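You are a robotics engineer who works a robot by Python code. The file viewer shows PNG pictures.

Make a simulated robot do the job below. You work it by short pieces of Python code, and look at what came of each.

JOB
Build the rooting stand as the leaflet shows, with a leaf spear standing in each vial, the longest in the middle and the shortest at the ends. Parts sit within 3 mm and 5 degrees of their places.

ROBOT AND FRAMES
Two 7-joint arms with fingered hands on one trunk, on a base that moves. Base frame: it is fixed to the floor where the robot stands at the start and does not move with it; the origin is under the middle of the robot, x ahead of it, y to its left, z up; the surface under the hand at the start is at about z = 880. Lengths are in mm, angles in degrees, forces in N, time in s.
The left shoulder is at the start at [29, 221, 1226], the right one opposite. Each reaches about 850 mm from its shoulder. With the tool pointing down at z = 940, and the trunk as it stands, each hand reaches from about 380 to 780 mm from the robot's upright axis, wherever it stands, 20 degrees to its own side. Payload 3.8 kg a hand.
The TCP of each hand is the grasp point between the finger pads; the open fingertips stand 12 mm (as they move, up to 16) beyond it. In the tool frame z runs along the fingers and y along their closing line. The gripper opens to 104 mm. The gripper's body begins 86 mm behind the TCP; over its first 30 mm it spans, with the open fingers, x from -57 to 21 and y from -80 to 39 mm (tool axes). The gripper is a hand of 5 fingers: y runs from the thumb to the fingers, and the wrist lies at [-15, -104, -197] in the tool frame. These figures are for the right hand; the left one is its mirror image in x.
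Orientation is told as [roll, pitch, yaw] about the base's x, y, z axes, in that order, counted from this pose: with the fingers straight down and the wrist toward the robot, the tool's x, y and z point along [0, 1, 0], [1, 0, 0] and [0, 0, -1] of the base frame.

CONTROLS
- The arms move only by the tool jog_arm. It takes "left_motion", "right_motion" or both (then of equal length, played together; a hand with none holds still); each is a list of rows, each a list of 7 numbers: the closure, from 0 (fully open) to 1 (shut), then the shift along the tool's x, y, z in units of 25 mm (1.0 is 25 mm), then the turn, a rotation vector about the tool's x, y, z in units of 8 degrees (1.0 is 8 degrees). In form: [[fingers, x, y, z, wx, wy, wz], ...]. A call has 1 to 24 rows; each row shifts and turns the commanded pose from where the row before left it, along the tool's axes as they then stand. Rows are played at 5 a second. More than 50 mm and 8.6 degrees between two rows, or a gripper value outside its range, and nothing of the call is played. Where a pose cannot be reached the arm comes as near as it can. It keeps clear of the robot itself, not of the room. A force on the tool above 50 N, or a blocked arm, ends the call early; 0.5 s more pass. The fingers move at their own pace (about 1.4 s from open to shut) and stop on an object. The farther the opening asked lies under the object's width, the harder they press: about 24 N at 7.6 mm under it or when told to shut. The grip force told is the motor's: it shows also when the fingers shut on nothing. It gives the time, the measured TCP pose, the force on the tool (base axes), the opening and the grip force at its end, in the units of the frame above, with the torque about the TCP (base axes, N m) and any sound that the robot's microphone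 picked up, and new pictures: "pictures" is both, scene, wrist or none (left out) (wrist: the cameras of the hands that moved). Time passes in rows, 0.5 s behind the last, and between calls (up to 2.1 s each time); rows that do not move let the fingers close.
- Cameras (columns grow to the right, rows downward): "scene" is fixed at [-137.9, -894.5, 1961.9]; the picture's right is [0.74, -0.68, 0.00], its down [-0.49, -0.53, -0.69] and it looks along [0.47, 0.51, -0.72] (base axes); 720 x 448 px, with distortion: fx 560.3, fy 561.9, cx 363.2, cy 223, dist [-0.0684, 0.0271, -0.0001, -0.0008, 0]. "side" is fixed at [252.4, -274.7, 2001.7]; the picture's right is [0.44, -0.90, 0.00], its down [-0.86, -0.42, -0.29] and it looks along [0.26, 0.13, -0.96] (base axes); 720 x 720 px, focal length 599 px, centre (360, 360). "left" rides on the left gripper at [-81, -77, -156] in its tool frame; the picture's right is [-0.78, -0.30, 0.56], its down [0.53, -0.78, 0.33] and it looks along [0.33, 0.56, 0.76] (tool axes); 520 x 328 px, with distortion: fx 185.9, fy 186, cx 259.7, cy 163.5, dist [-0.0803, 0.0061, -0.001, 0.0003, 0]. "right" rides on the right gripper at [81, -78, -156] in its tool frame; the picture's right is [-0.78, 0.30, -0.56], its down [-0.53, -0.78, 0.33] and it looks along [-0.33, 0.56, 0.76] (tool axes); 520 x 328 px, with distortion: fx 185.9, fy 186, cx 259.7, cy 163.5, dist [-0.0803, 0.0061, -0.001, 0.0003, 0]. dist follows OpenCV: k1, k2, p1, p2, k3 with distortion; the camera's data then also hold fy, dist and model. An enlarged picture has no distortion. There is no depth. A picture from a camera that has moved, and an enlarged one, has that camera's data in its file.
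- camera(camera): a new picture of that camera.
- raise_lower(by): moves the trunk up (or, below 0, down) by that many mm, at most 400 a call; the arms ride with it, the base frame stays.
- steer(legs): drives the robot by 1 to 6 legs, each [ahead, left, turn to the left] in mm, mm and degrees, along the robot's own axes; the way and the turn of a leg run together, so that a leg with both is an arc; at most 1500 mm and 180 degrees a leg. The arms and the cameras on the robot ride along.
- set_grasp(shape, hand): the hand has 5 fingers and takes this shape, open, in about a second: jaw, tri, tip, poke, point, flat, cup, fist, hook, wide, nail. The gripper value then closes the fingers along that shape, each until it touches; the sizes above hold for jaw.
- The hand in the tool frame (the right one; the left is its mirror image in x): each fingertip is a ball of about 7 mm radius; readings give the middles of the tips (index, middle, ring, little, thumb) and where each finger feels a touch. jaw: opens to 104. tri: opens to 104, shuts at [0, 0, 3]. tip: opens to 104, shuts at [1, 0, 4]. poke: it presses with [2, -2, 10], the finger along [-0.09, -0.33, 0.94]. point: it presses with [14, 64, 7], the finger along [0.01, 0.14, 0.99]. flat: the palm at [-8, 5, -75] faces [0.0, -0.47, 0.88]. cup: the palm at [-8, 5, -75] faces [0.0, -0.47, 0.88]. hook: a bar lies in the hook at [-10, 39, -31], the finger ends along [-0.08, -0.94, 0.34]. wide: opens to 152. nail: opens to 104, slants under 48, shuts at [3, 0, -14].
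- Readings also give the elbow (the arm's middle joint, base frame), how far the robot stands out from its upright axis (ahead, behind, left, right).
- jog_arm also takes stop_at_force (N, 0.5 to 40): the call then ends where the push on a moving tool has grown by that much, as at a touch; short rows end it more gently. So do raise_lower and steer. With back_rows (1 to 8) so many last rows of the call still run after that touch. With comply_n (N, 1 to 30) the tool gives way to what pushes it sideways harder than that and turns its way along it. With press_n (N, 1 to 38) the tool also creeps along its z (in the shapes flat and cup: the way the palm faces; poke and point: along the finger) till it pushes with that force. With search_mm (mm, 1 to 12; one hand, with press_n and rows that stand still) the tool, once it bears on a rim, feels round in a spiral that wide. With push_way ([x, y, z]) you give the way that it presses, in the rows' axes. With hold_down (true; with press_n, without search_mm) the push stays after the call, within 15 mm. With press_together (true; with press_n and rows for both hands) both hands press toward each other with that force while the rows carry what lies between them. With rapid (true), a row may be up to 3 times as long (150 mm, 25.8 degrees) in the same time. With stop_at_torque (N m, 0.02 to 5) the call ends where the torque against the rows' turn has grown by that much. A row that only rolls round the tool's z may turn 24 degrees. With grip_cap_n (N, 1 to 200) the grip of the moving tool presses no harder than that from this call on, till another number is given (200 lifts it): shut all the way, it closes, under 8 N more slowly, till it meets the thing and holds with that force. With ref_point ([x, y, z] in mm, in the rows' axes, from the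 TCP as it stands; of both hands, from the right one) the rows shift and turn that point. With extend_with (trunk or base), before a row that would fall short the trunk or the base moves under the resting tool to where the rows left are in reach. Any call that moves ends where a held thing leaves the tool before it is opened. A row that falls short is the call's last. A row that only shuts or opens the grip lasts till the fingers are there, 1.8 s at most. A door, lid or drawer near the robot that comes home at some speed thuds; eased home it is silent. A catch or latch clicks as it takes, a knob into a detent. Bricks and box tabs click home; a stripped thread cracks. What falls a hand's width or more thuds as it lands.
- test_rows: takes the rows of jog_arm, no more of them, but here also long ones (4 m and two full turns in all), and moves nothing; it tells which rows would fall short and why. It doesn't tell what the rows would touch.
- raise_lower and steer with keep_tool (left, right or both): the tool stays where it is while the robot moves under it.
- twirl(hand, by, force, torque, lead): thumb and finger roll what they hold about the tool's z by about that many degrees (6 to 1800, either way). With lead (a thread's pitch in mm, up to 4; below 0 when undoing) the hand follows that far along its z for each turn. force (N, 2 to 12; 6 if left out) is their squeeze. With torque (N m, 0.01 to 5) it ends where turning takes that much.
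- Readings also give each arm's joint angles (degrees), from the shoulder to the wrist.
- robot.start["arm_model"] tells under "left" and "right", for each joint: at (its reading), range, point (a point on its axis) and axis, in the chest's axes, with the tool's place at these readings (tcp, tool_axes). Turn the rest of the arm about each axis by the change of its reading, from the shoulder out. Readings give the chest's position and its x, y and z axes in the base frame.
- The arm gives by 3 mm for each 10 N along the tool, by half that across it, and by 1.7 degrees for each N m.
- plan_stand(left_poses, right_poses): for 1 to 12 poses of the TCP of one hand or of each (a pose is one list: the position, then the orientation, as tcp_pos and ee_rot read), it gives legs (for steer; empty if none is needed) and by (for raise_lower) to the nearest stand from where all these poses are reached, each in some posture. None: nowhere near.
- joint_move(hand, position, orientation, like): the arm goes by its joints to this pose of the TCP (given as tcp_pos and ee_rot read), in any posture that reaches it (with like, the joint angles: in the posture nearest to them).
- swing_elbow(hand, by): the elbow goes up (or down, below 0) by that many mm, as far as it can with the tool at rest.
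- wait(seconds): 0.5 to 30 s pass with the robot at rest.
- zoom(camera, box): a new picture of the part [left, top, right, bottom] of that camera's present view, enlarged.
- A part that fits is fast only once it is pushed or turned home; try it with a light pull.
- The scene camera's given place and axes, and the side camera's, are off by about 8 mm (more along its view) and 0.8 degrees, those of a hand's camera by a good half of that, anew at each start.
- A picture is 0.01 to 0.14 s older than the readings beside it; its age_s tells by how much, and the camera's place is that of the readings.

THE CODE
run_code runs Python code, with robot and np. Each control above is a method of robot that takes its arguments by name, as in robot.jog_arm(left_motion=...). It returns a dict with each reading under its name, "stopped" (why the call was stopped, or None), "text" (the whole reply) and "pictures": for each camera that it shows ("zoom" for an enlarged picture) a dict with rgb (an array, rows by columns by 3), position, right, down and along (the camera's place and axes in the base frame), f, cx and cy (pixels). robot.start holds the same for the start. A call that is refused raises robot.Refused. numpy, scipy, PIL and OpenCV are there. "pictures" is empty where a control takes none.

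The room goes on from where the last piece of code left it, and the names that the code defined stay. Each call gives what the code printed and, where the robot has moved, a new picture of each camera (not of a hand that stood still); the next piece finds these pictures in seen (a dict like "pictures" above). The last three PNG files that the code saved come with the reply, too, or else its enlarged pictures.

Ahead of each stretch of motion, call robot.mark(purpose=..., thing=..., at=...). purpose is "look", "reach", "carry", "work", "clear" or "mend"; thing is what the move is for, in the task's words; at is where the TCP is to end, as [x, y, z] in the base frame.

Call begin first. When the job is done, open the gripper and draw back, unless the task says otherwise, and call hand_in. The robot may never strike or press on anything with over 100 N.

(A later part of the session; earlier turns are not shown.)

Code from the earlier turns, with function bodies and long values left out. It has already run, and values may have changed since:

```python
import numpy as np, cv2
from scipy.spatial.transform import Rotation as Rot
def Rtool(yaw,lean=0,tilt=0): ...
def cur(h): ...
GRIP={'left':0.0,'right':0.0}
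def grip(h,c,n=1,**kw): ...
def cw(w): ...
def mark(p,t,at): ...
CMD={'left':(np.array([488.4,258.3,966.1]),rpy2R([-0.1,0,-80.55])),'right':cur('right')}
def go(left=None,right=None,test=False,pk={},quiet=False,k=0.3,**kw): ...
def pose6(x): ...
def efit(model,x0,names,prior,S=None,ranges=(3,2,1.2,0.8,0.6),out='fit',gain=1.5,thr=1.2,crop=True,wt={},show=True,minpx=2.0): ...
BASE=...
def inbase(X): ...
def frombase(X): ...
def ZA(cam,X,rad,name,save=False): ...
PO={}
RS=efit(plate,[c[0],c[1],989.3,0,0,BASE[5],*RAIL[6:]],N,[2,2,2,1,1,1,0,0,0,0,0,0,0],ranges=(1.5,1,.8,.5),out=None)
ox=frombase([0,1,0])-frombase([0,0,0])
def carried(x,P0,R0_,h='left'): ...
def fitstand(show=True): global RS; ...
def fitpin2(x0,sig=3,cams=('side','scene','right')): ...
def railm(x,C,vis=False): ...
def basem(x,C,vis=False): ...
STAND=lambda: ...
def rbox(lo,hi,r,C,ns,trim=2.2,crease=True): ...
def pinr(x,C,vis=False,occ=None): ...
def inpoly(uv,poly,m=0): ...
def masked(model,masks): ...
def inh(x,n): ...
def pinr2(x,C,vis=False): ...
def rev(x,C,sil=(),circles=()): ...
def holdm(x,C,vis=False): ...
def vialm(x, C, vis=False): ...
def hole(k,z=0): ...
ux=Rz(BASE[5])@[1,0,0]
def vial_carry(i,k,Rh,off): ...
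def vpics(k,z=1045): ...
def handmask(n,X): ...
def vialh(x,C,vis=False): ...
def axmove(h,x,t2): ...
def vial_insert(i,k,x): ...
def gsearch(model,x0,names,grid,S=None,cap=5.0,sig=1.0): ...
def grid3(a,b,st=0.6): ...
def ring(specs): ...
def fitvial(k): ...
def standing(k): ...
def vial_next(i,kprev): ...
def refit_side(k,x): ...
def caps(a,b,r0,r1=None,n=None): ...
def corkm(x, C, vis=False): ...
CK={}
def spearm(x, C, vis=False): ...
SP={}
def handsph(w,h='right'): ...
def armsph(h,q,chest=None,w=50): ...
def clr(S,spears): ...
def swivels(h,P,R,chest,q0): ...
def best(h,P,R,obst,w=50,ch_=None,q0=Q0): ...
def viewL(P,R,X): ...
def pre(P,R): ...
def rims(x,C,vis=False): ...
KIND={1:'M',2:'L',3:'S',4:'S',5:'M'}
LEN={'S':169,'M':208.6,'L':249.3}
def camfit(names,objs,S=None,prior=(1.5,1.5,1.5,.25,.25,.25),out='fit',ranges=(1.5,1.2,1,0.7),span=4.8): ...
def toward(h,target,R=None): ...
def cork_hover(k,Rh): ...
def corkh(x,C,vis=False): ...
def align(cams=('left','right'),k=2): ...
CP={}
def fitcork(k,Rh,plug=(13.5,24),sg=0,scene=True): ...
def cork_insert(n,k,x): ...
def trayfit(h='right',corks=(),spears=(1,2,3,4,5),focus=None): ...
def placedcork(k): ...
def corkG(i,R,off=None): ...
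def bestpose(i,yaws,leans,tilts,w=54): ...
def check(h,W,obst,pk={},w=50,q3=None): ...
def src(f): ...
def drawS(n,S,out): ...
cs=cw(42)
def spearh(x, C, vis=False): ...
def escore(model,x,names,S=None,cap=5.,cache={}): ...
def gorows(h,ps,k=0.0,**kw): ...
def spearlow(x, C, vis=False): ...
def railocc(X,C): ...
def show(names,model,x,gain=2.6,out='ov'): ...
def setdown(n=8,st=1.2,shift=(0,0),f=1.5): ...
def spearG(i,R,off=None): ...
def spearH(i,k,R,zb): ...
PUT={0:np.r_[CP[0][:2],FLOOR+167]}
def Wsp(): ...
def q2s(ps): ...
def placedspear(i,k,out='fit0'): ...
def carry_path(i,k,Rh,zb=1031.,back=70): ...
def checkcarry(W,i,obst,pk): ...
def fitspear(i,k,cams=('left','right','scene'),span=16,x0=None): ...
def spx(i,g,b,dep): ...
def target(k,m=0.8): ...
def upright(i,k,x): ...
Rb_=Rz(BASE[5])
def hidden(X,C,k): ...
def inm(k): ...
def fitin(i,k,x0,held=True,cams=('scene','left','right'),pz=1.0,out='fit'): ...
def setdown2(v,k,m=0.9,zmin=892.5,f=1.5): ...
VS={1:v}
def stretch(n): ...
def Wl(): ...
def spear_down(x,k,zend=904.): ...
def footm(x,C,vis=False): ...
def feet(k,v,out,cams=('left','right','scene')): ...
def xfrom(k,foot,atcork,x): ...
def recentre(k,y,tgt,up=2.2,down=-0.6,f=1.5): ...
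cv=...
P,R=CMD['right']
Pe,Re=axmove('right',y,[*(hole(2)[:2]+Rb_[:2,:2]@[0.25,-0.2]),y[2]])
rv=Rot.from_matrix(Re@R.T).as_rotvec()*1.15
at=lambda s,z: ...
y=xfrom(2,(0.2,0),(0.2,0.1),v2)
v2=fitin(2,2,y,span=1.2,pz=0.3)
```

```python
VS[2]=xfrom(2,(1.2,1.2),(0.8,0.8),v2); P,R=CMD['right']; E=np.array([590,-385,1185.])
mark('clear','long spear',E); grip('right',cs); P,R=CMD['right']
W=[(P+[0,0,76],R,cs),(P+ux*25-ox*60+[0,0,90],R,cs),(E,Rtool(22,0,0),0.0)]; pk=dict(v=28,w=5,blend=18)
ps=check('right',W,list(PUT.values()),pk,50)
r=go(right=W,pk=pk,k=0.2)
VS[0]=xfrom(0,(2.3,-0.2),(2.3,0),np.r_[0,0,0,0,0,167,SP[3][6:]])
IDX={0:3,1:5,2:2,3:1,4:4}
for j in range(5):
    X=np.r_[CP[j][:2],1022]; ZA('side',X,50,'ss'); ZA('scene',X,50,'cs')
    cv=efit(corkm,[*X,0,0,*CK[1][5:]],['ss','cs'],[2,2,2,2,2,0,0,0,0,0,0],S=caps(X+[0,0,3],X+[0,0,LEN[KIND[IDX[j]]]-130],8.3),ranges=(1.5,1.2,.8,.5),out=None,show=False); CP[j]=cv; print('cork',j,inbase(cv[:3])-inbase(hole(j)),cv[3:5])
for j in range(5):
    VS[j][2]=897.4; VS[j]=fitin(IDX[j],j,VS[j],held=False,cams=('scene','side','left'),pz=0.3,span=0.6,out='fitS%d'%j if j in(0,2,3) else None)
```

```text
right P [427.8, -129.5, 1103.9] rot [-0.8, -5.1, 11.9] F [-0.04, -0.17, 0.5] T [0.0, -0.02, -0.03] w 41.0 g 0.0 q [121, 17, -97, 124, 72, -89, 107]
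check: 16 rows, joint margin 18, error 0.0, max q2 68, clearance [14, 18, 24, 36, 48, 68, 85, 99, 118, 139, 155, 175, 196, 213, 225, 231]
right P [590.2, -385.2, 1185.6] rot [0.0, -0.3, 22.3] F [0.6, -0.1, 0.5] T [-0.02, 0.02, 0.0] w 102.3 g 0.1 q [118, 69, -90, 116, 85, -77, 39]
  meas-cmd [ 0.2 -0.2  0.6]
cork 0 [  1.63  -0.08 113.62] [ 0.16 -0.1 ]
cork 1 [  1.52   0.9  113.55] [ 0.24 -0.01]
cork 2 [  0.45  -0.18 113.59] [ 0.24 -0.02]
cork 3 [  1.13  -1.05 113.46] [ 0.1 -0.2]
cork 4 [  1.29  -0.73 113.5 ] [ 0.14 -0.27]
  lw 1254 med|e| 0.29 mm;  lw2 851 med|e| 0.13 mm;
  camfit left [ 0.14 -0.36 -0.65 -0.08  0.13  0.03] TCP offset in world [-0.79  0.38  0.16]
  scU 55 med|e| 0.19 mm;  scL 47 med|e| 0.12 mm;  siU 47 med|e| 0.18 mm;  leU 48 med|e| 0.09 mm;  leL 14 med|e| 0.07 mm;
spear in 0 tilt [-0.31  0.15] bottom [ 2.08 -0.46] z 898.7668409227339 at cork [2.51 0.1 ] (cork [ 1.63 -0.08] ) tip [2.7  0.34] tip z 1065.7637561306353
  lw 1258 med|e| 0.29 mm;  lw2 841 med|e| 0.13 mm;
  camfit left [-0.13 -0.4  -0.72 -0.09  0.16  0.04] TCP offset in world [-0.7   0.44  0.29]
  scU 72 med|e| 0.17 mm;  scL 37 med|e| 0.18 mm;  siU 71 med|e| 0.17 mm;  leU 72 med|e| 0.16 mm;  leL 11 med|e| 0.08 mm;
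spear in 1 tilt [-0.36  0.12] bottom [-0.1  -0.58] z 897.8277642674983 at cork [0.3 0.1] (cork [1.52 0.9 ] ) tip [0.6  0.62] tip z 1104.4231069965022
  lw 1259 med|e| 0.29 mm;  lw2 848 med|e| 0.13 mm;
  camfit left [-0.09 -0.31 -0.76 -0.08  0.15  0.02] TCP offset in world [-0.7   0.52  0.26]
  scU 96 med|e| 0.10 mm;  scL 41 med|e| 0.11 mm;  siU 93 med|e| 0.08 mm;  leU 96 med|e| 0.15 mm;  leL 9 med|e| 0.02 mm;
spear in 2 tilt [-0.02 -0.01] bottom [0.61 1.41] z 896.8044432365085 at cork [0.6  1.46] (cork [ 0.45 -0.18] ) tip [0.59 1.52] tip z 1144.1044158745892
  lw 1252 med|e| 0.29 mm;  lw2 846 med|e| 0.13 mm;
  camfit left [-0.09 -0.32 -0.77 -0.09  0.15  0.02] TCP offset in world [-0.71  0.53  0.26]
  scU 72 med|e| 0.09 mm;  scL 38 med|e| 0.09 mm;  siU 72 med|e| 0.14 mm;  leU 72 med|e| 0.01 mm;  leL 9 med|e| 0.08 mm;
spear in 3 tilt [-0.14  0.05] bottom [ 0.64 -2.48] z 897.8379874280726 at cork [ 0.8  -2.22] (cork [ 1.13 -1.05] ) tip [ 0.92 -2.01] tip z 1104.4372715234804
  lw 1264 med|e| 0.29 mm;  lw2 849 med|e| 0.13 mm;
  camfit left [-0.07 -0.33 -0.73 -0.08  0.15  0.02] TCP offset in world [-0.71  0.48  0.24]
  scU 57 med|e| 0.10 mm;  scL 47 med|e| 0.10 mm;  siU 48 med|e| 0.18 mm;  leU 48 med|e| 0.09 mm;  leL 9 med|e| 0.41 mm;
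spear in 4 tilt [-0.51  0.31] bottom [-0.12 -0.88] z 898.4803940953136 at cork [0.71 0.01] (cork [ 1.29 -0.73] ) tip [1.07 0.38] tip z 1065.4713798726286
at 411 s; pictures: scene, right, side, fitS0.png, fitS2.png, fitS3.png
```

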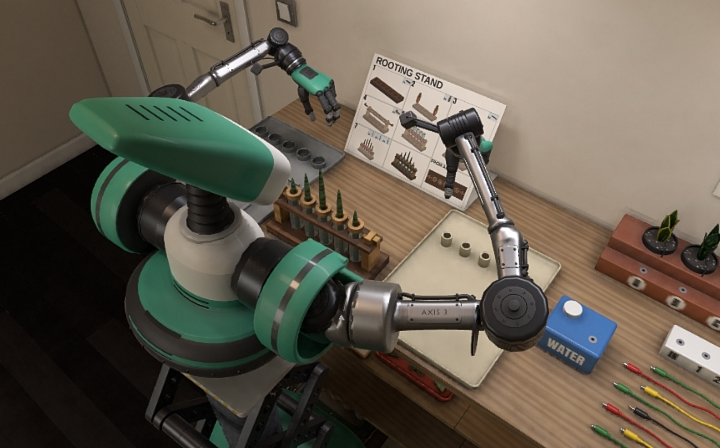

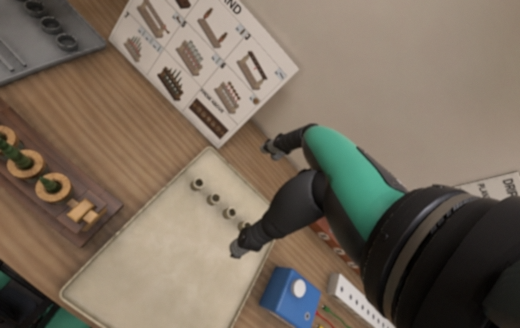

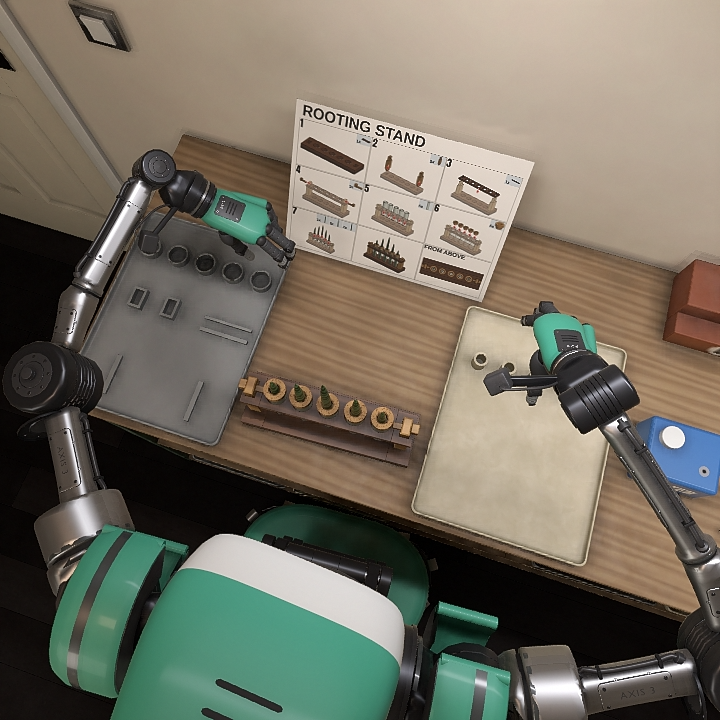

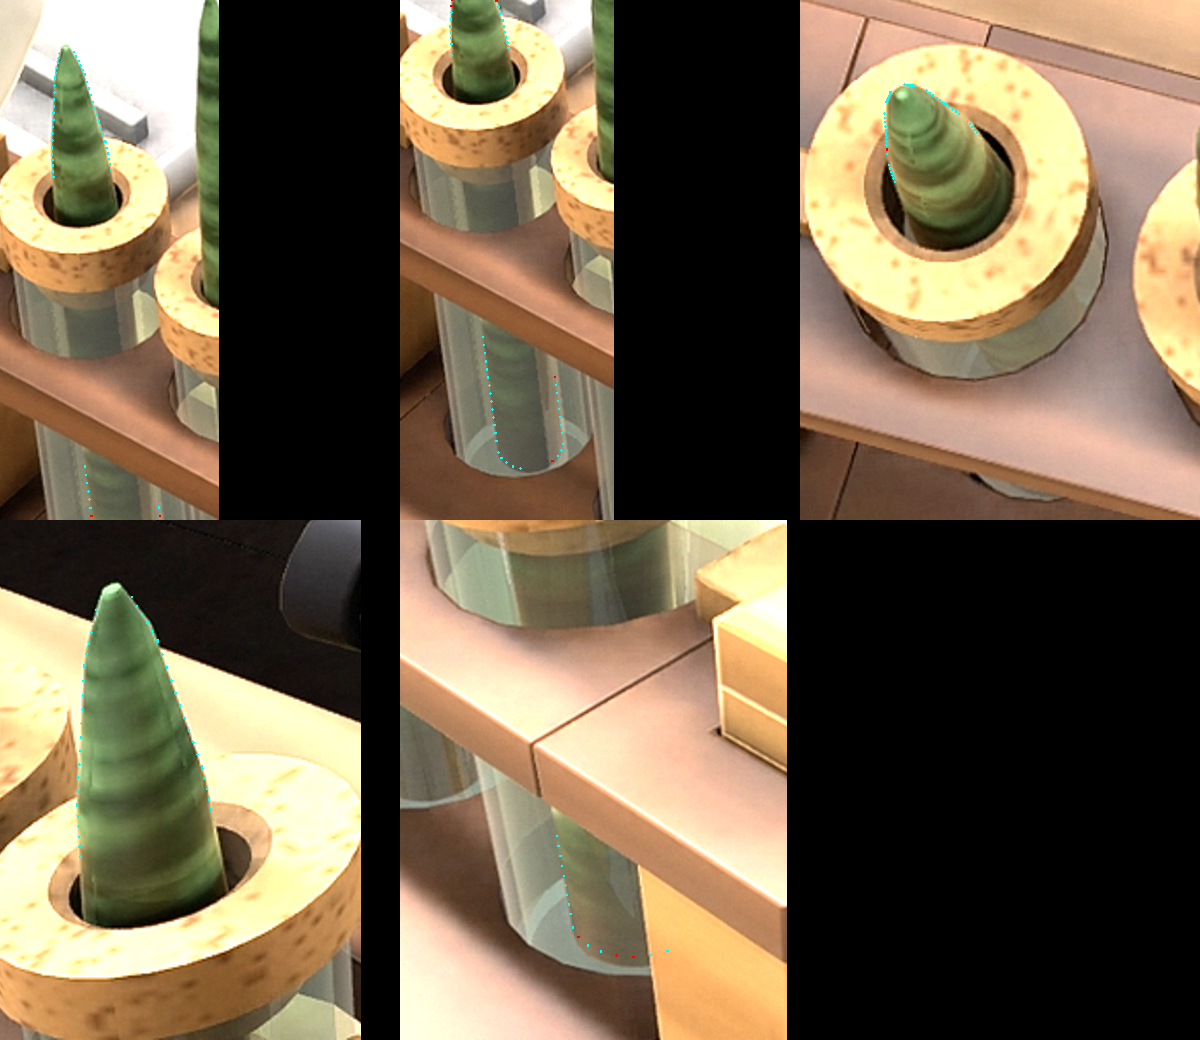

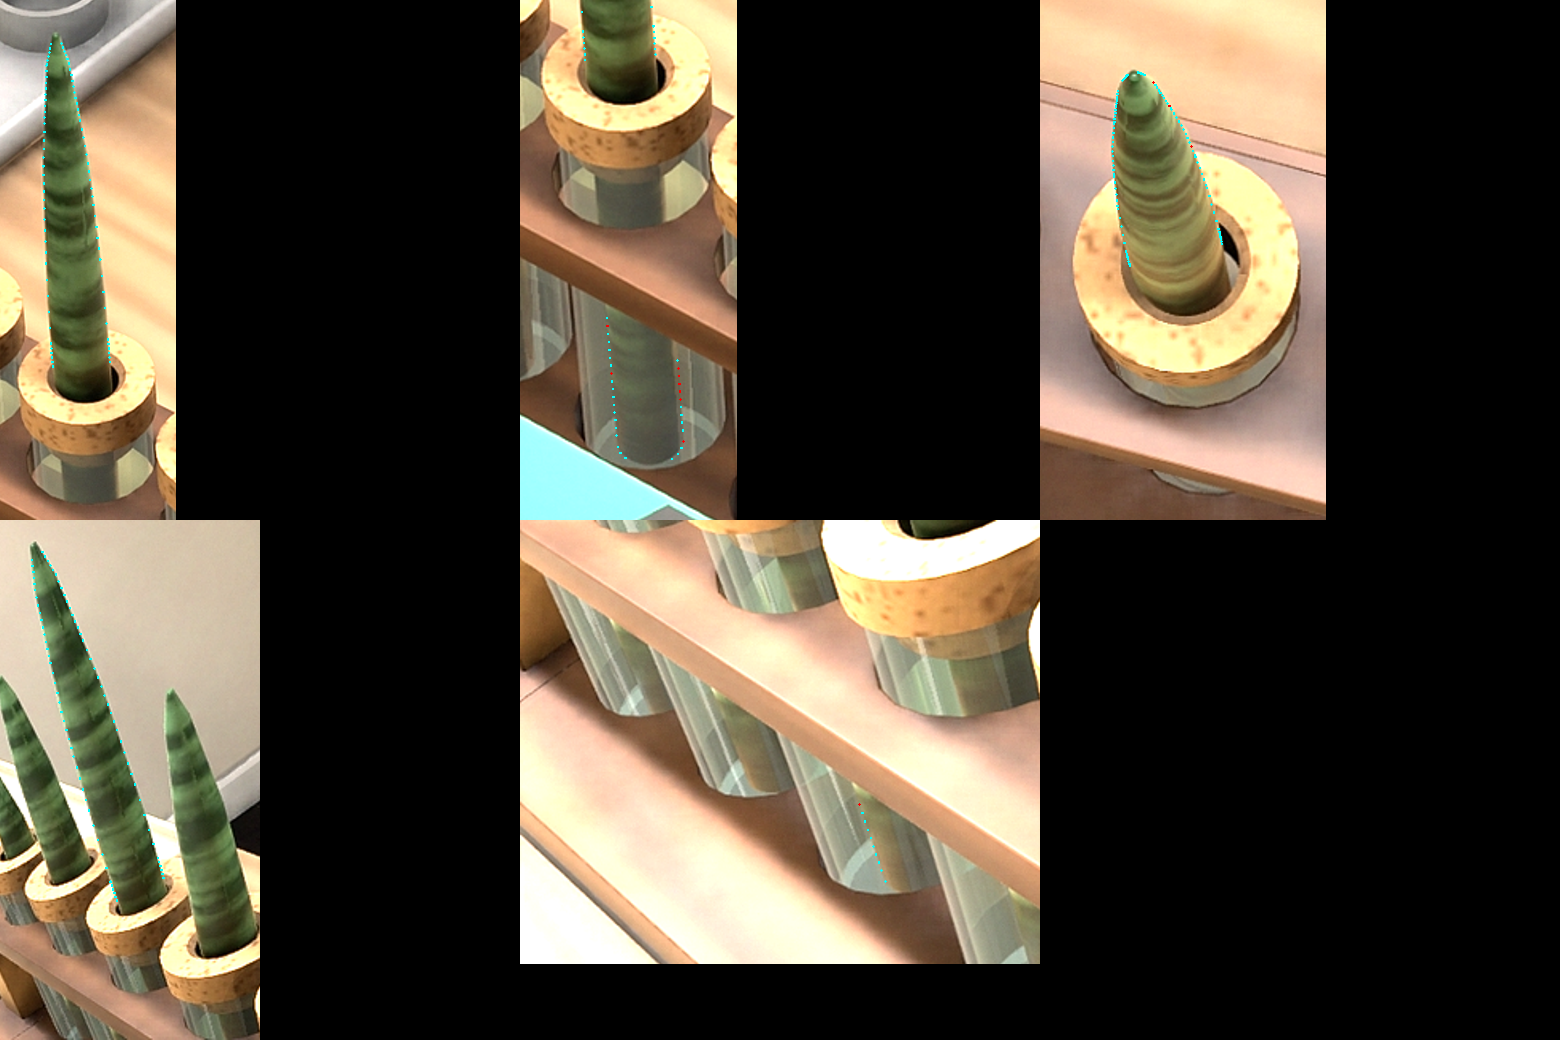

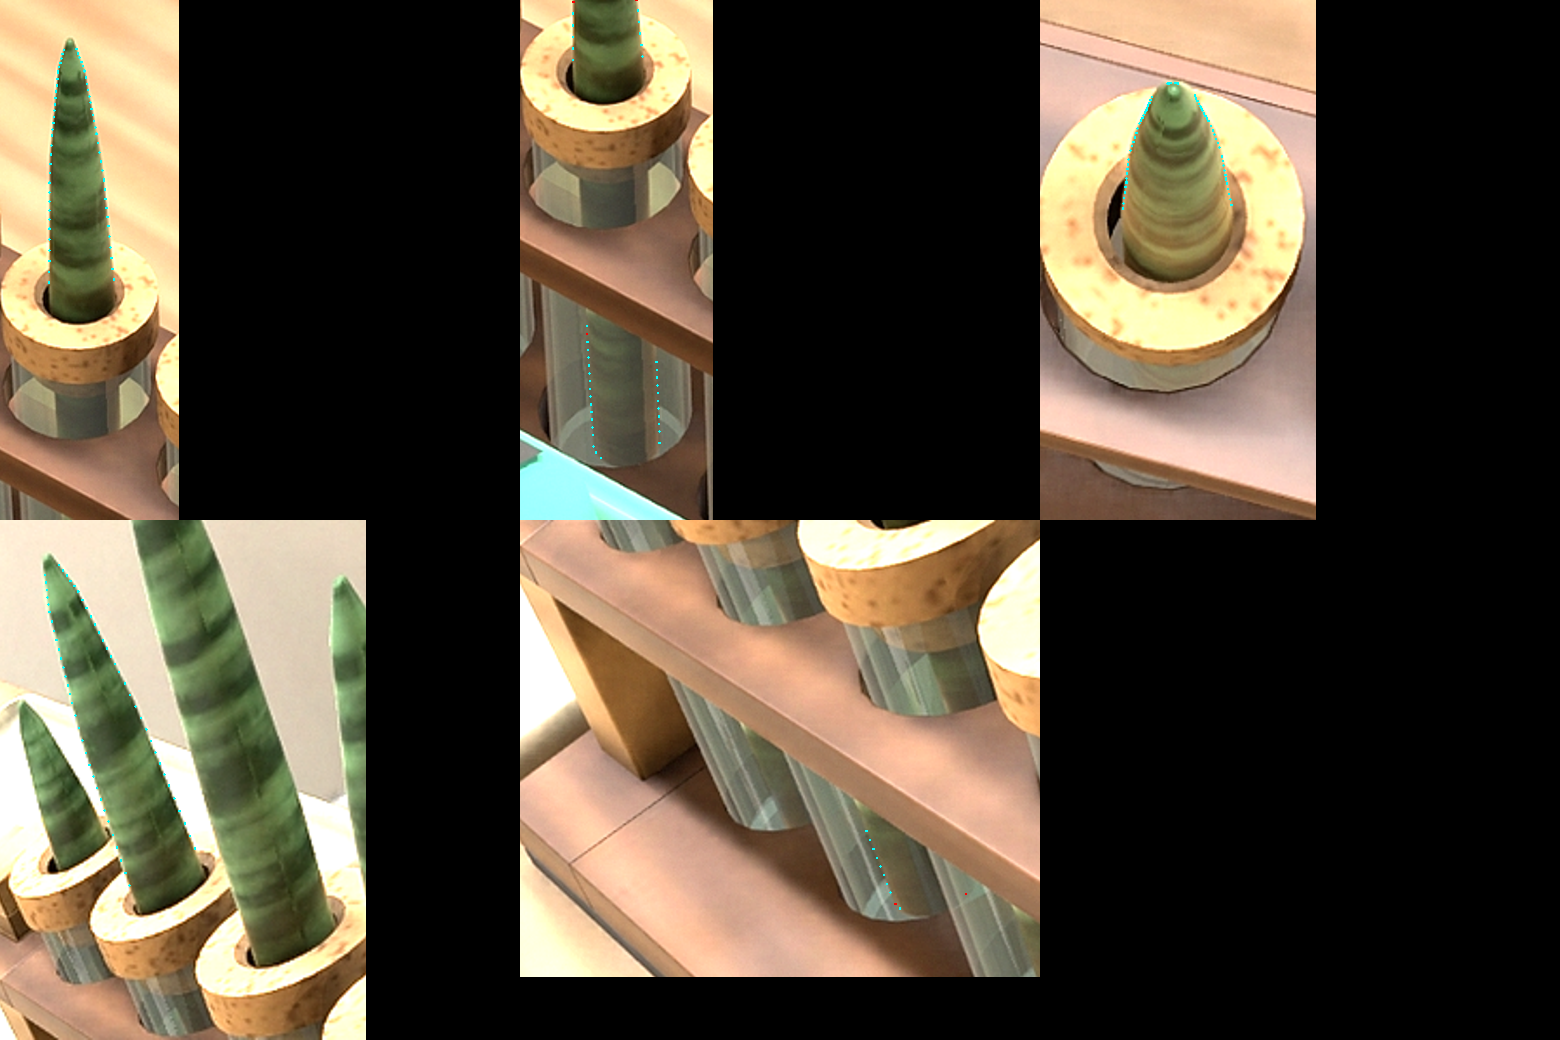

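```python
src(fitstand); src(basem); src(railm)
BASE0=BASE.copy(); RS0=RS.copy(); PO0={k_:v_.copy() for k_,v_ in PO.items()}
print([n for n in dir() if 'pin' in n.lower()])
```

```text
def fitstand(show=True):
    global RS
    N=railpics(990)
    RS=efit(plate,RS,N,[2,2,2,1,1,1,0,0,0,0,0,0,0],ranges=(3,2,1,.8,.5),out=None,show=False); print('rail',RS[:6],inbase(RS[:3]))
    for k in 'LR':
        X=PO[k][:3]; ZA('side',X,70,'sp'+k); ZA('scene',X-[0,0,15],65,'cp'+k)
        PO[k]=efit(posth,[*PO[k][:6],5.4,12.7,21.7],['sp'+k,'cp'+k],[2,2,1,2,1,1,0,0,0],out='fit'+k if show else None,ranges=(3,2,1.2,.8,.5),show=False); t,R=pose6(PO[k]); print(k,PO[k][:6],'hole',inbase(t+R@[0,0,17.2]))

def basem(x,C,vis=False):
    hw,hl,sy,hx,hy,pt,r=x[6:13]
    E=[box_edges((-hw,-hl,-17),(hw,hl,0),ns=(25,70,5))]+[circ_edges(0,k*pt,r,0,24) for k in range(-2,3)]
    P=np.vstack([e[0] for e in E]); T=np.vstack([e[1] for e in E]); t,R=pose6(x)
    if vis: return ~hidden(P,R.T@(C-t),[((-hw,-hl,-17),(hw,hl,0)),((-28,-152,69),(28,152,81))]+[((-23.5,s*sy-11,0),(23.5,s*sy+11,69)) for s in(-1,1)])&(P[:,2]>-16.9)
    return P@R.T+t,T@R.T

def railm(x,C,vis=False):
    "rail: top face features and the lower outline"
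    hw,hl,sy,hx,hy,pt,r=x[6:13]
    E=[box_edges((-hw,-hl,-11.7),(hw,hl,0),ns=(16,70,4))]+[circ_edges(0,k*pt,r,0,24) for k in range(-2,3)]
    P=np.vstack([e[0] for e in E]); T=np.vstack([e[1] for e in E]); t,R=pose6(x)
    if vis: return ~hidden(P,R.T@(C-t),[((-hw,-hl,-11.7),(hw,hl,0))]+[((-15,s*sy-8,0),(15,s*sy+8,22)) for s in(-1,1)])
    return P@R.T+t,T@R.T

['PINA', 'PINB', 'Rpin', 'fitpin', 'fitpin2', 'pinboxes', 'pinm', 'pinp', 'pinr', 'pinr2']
at 411 s; pictures: none, as the robot has not moved
```

```python
N=[]
for j,yb in enumerate((-105,0,105)):
    for cam in ('side','scene'):
        ZA(cam,frombase([0,yb,40]),75 if cam=='side' else 85,'%s%d'%(cam[:2],j)); N.append('%s%d'%(cam[:2],j))
SPH=np.vstack([caps(np.r_[hole(j)[:2],912],np.r_[hole(j)[:2],1020],17.5) for j in range(5)])
def nohole(m):
    def f(x,C,vis=False):
        P,T=m(x,C)
        if vis: V=m(x,C,True); V[-120:]=False; return V
        return P,T
    return f
b=efit(nohole(basem),BASE,N,[2,2,1,0,0,1]+[0]*7,S=SPH,ranges=(1.5,1,.7,.5),out='fitB'); print('base now - stored',inbase(b[:3]),b[5]-BASE[5])
rl=efit(nohole(railm),RS,N,[2,2,1,0.5,0.5,1]+[0]*7,S=SPH,ranges=(1.5,1,.7,.5),out=None); print('rail',inbase(rl[:3]),rl[3:6])
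ZA('scene',frombase([0,0,90]),190,'fin1',True); ZA('side',frombase([0,0,90]),175,'fin2',True)
```

```text
si0 97 med|e| 0.08 mm;  sc0 36 med|e| 0.16 mm;  si1 94 med|e| 0.13 mm;  sc1 33 med|e| 0.11 mm;  si2 83 med|e| 0.14 mm;  sc2 39 med|e| 0.02 mm;
base now - stored [ 0.27  0.26 -0.88] 0.012028464273550199
  si0 119 med|e| 0.08 mm;  sc0 136 med|e| 0.19 mm;  si1 137 med|e| 0.07 mm;  sc1 176 med|e| 0.19 mm;  si2 121 med|e| 0.07 mm;  sc2 114 med|e| 0.19 mm;
rail [ 0.49  0.24 81.06] [-0.1   0.24 11.72]
at 411 s; pictures: fitB.png, fin1.png, fin2.png
```

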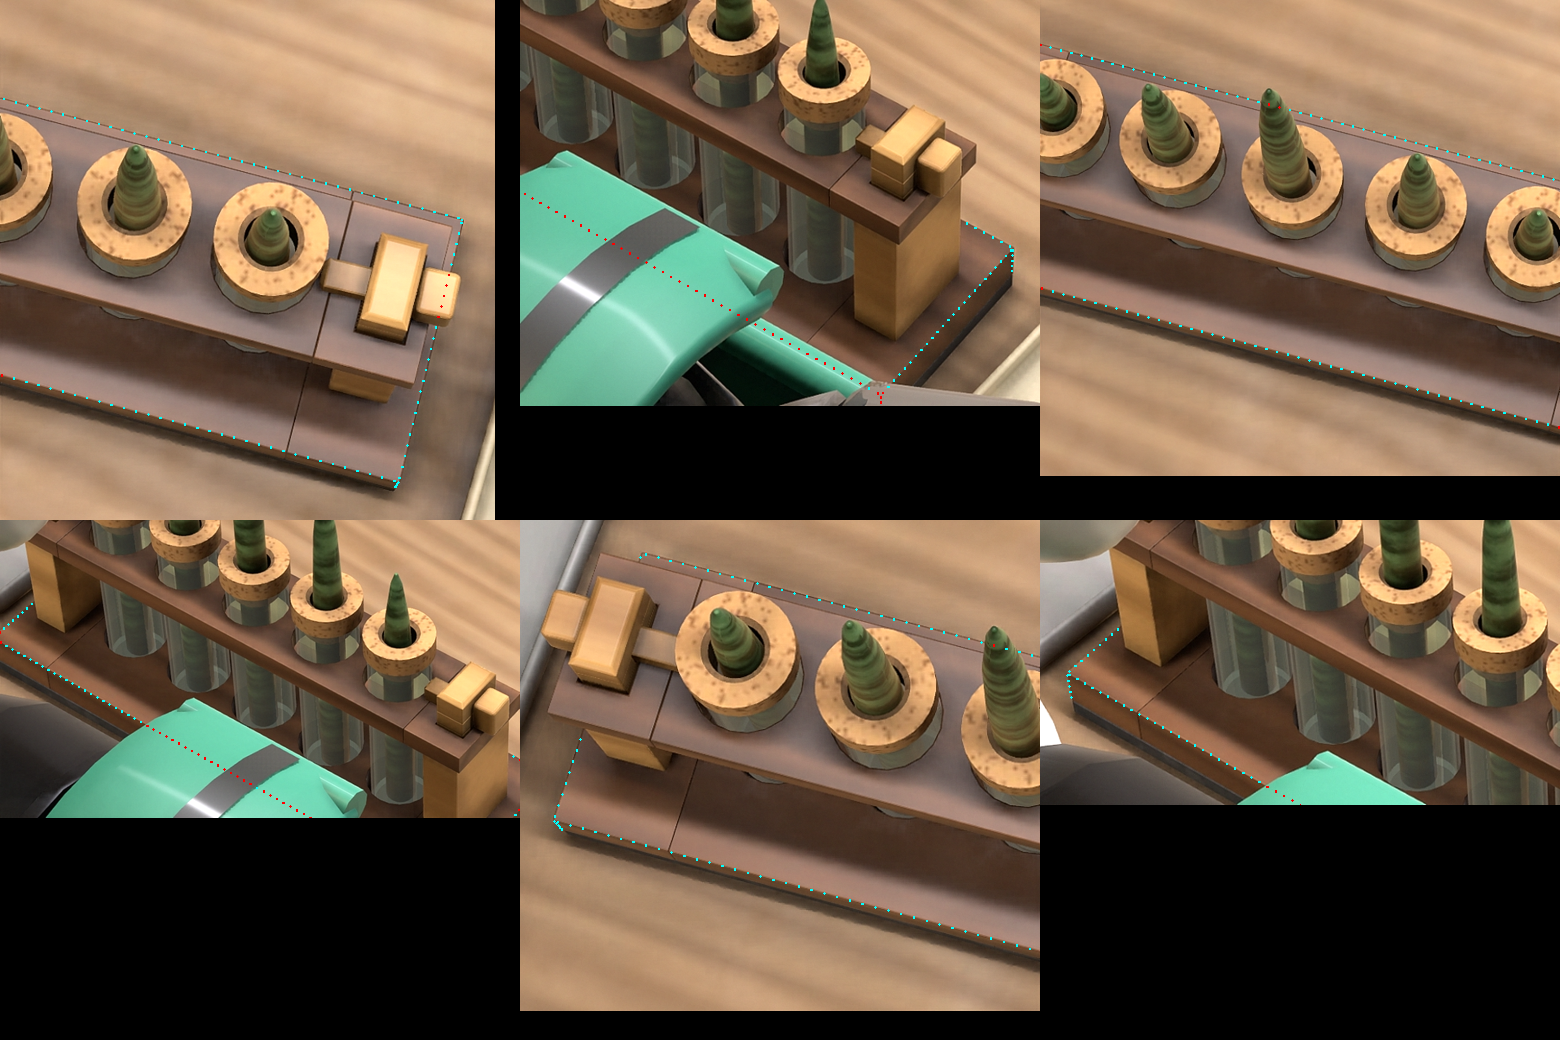

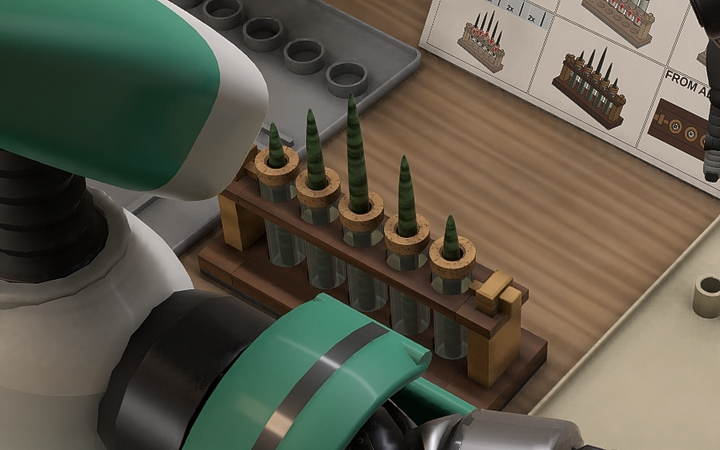

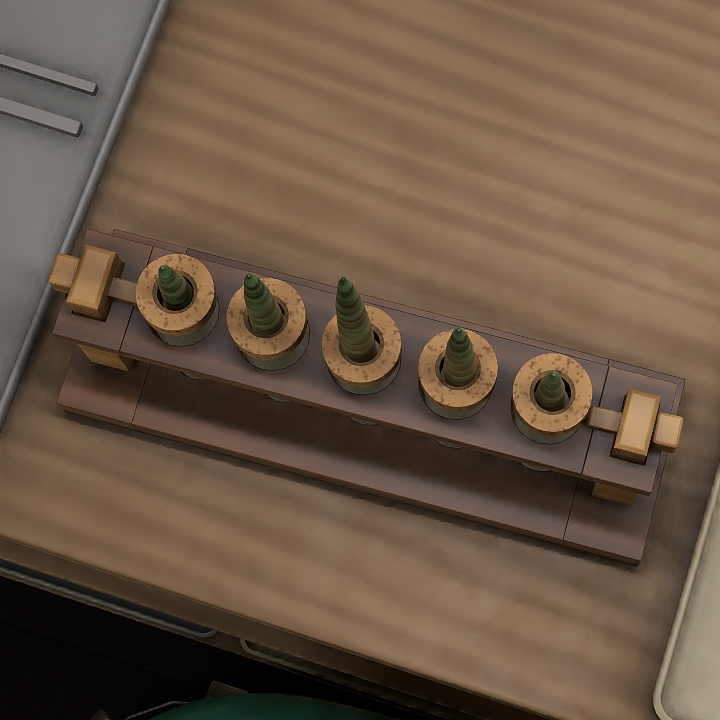

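```python
k=3; i=1; Rg=Rtool(10,0,-3); dd=np.array([2.6,0.3,2.2])
for j in range(5): t,Ro=pose6([*VS[j][:5],0]); PUT[j]=t+Ro@[0,0,VS[j][5]]
gp=np.r_[PUT[3][:2],1104.4-41]; G=gp-Rg@np.array([-1.0,0.7,3.4])-dd; print(G)
W=[(G-ox*75+ux*18+[0,0,70],Rg,cs),(G-ox*14+[0,0,42],Rg,cs),(G+[0,0,22],Rg,cs),(G+[0,0,8],Rg,cs)]; pk=dict(v=24,w=4,blend=14)
ps=check('right',W,list(PUT.values()),pk,44)
S_=np.array([clr(np.c_[handsph(44)[:,:3]@p[1].T+p[0]+dd,handsph(44)[:,3]],[PUT[j] for j in range(5)]) for p in ps]); print(S_.round().astype(int).T)
if S_[:,[2,4]].min()>18 and S_.min()>8:
    mark('mend','medium spear',G); r=go(right=W,pk=pk,k=0.0)
    P_,R_=cur('right'); d=align(('right',),k=3); print('grip point in tool',R_.T@(gp-P_-d))
```

```text
[ 438.32 -176.67 1064.56]
check: 15 rows, joint margin 9, error 0.0, max q2 68, clearance [221, 204, 181, 158, 136, 115, 95, 77, 63, 47, 29, 20, 16, 15, 13]
[[385 368 346 324 301 279 257 236 213 190 167 145 132 127 127]
 [326 311 291 270 248 225 203 182 161 138 116  95  83  78  78]
 [266 250 230 212 194 174 152 131 111  90  68  48  38  32  30]
 [244 226 203 179 156 133 111  89  68  48  30  20  17  16  14]
 [222 204 181 159 137 116  96  78  63  51  45  43  40  38  36]]
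right P [438.3, -177.5, 1072.0] rot [-0.1, -3.1, 10.2] F [0.4, -0.8, 0.1] T [0.0, -0.01, 0.0] w 42.1 g 0.0 q [114, 27, -99, 131, 66, -90, 107]
  meas-cmd [-0.02 -0.83 -0.56]
  rw 889 med|e| 0.19 mm;  rw2 547 med|e| 0.10 mm;
  camfit right [ 3.91 -3.06  0.82 -0.19 -0.2  -0.07] TCP offset in world [ 3.33 -0.9   2.23]
grip point in tool [ 1.15 -0.05 10.84]
at 414 s; pictures: scene, right, side, fit0.png
```

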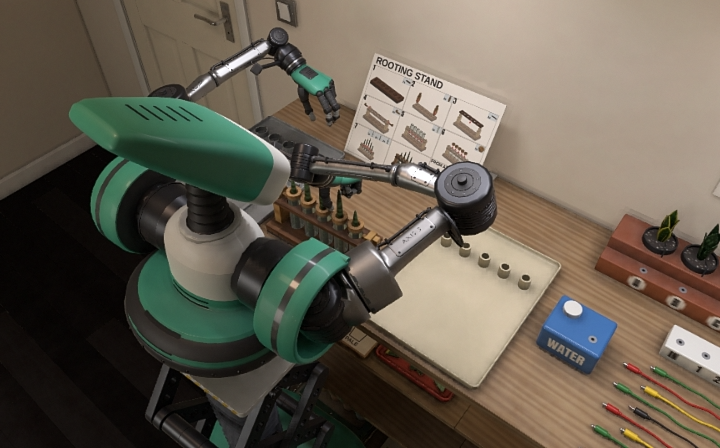

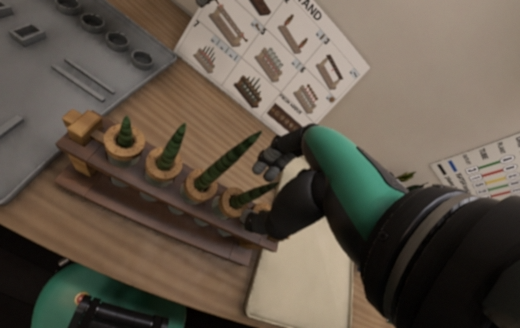

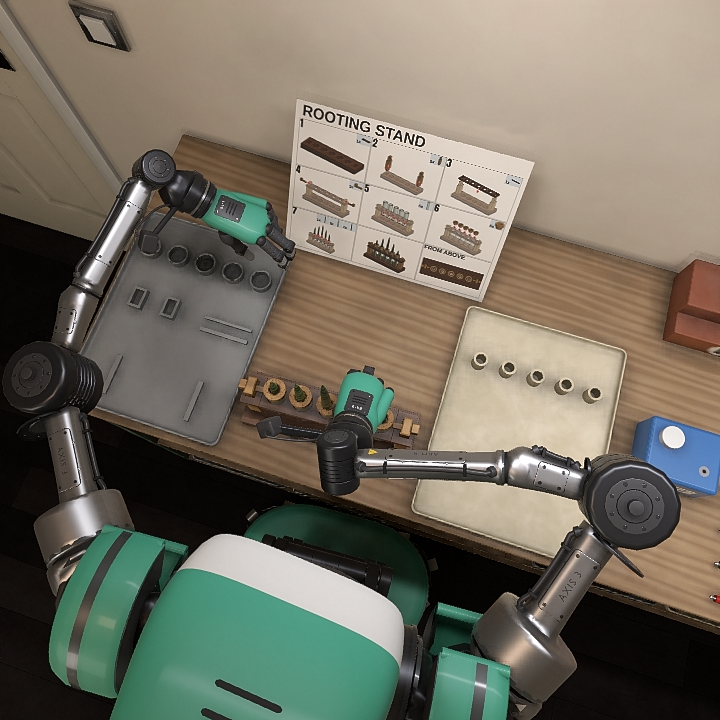

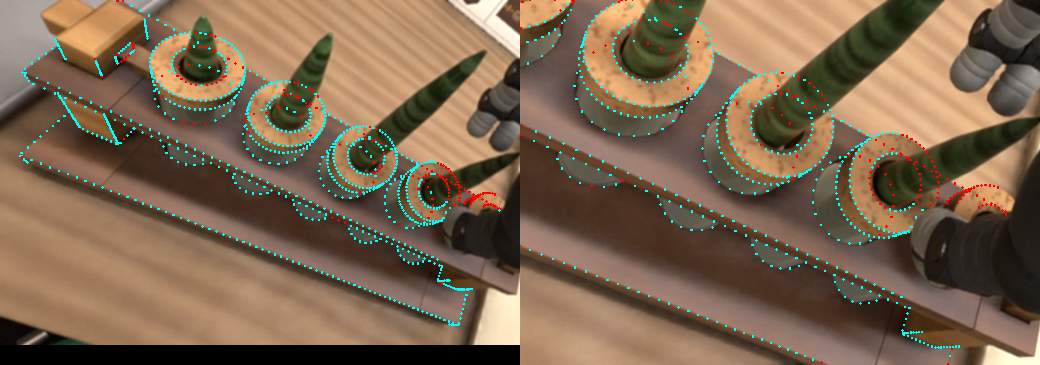

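```python
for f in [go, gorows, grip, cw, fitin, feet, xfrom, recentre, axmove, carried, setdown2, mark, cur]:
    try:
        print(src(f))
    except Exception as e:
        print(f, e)
print(cur('right'), CMD['right'], GRIP, k, i, cs)
print(VS[3], gp)
```

```text
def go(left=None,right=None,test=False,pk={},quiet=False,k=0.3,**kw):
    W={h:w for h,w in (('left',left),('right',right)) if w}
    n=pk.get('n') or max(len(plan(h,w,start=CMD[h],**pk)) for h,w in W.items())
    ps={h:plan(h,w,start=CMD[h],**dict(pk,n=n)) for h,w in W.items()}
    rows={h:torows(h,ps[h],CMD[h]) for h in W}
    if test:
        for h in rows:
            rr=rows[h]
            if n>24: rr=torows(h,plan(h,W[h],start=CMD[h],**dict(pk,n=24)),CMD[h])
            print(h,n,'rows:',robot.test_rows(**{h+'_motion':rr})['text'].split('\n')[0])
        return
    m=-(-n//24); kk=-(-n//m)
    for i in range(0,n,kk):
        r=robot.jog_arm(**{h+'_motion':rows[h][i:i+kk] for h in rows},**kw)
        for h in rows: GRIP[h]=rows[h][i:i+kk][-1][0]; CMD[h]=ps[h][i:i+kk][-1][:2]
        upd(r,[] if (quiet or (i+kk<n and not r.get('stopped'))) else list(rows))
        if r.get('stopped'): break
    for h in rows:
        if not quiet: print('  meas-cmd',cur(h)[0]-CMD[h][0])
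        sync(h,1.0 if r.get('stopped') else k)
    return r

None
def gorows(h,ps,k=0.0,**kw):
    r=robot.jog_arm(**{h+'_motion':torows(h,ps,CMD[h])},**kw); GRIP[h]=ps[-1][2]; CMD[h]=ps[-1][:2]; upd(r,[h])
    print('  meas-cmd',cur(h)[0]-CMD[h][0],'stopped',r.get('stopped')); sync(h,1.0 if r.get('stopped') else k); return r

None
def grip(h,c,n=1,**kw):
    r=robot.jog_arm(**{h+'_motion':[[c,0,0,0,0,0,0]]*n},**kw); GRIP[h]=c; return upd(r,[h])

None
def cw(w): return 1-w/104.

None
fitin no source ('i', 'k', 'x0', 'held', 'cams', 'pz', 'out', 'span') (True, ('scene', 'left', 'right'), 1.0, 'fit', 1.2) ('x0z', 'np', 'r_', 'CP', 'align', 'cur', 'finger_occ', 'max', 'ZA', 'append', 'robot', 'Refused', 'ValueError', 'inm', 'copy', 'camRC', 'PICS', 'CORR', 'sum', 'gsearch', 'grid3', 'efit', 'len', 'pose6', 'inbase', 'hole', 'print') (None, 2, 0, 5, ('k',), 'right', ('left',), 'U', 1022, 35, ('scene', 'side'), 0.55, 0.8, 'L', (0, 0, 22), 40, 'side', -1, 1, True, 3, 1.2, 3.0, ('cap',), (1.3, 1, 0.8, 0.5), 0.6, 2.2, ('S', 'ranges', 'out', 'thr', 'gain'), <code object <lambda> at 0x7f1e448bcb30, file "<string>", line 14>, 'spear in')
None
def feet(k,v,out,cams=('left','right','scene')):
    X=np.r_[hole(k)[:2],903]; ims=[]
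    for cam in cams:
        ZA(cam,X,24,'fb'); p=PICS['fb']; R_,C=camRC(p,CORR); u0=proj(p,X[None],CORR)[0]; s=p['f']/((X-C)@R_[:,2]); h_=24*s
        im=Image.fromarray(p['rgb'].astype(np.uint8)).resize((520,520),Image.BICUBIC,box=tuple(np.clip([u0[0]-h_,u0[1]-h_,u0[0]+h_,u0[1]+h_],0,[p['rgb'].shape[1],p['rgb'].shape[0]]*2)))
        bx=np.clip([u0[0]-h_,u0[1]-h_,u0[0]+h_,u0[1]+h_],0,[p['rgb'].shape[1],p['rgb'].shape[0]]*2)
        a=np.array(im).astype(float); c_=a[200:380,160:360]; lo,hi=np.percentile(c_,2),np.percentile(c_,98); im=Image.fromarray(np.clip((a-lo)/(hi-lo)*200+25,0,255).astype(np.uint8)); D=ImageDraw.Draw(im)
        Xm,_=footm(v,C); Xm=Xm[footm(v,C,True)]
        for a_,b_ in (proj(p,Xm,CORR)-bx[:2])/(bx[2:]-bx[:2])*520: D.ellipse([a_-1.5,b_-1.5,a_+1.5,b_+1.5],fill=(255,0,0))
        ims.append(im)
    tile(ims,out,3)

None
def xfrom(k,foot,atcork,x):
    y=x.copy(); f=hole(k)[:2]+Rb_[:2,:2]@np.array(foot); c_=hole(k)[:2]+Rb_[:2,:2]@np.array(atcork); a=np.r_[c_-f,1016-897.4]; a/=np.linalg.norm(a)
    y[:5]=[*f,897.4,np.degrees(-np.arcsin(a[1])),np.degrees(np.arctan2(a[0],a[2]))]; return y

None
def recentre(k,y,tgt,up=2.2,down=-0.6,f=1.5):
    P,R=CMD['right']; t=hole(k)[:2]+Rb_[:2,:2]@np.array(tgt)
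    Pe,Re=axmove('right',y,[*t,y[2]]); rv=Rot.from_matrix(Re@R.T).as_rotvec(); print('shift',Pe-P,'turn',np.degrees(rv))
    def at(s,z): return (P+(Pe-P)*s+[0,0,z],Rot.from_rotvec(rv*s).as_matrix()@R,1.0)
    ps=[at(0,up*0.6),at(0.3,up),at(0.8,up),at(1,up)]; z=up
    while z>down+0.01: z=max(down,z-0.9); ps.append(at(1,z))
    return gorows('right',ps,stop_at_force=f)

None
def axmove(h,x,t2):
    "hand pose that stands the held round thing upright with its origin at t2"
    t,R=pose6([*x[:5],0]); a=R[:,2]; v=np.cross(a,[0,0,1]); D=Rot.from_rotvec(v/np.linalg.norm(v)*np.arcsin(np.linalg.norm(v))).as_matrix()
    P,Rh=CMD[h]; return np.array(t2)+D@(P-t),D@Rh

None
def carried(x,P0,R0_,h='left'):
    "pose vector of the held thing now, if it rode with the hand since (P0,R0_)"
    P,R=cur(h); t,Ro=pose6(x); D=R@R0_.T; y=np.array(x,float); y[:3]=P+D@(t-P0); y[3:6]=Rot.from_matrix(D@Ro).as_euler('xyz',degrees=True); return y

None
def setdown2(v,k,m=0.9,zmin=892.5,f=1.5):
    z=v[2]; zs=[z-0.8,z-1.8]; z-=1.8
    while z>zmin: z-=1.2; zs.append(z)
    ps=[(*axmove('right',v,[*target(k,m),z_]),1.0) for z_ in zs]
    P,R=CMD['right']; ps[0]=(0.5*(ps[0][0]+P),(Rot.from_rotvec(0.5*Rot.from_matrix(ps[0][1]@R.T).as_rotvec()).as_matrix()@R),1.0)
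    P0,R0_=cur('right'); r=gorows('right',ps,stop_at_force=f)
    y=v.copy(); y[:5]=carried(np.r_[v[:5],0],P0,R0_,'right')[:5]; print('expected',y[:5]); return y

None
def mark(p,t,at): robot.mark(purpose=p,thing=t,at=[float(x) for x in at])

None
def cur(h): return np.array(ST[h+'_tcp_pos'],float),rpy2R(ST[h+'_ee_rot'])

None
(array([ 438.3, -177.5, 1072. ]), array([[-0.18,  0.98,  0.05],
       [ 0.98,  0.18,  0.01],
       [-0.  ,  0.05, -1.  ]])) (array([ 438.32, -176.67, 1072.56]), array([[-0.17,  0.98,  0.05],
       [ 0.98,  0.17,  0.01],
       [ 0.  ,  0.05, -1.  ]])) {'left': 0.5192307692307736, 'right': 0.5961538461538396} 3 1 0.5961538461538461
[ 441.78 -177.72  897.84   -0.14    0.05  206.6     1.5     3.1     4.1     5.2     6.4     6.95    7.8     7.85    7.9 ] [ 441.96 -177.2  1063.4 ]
at 414 s; pictures: none, as the robot has not moved
```

```python
P,R=CMD['right']; Pm,Rm=cur('right')
d=Rm@np.array([2.15,-0.55,7.44]); print(d)
mark('mend','leaf spear in the fourth vial',Pm+d)
lat=np.r_[d[:2],0]
r=gorows('right',[(P+lat*0.7+[0,0,d[2]*0.35],R,cs),(P+lat+[0,0,d[2]*0.75],R,cs),(P+d,R,cs)],k=0.0)
Pm,Rm=cur('right'); print(Pm, Rm.T@(gp-Pm))
```

```text
[-0.52  2.08 -7.46]
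right P [437.2, -174.5, 1064.6] rot [-0.2, -3.1, 10.2] F [0.3, -0.1, 0.4] T [-0.05, -0.04, 0.04] w 41.4 g 0.0 q [114, 26, -100, 131, 65, -90, 108]
  meas-cmd [-0.6   0.09 -0.5 ] stopped None
[ 437.2 -174.5 1064.6] [-3.5   4.13  1.44]
at 415 s; pictures: scene, right, side
```

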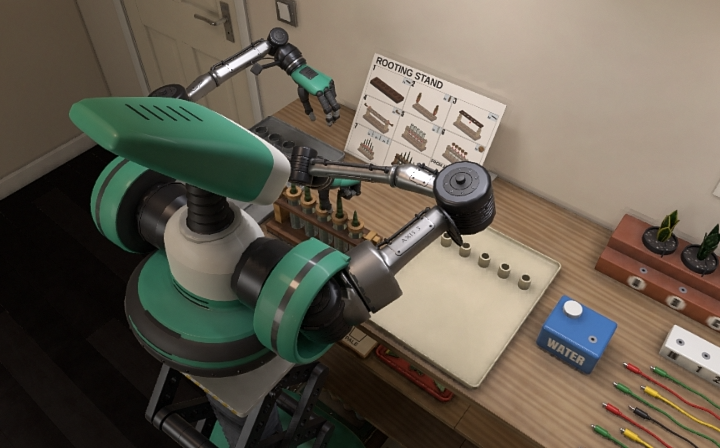

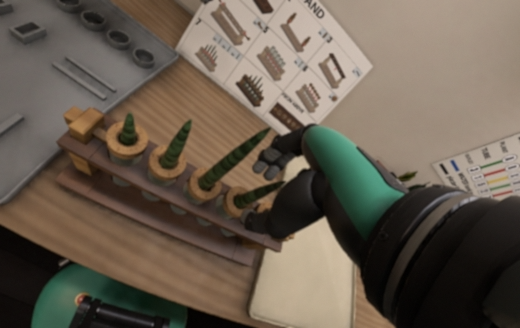

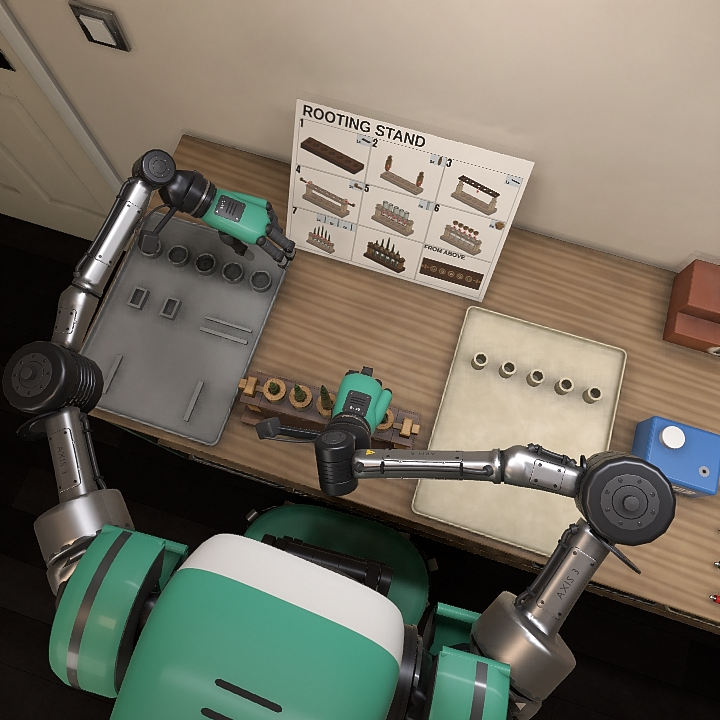

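```python
P,R=CMD['right']; sh=R@np.array([-0.8,0.3,0])
r=gorows('right',[(P+sh,R,cw(30)),(P+sh,R,1.0),(P+sh,R,1.0),(P+sh,R,1.0),(P+sh,R,1.0)],k=0.0,grip_cap_n=8)
print(r['text'][:900])
```

```text
right P [437.4, -174.9, 1063.9] rot [0.0, -3.0, 10.2] F [0.15, -0.12, 0.56] T [-0.01, -0.01, -0.02] w 1.8 g 5.7 q [114, 26, -100, 131, 65, -90, 108]
  touch [[4.0, -0.8, 3.1], [-6.0, 1.6, 4.1], None, None, [0.0, -3.0, 2.8]]
  meas-cmd [-0.83  0.43 -1.21] stopped None
clock: 418.0
left_tcp_pos: [593.6, 66.7, 1090.1]
left_ee_rot: [-0.1, -15.1, -80.0]
left_ft_force: [-0.2, -0.1, -0.5]
left_mean force: [-0.25, -0.06, -0.16]
left_ft_torque: [0.03, -0.02, 0.0]
left_width: 50.1
left_finger_force: 0.1
left_shape: tri
left_fingertips: [[-8.8, 31.4, 3.7], [9.5, 31.7, 4.0], [25.0, -7.1, -55.4], [36.1, -8.5, -61.6], [-0.8, -33.3, 2.7]]
left_joint angles: [90.0, 42.5, -77.1, 54.1, 133.0, -87.2, -79.1]
left_elbow: [257.1, 184.7, 1219.5]
right_tcp_pos: [437.4, -174.9, 1063.9]
right_ee_rot: [0.0, -3.0, 10.2]
right_ft_force: [0.1, 0.4, 0.9]
right_mean force: [0.15, -0.12, 0.56]
right_ft_torque: [-0.01, -0.01, -0.02]
right_width: 1.8
right_finger_force: 5.7
right_shape: tri
right_fingertips: [[8.4, 3.2, 2.9], [-9.9, 5.8, 4.3], [-25.1, -7.0, -62.0], [-35.7, -6.7, -67.9], [1.4, -9.2, 1.9]]
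right_touch: [[4.0, -0.8, 3.1], [-6.0, 1.6, 4.1], -, -, [0.0, -3.0, 2.8]]
right_j
at 418 s; pictures: scene, right, side
```

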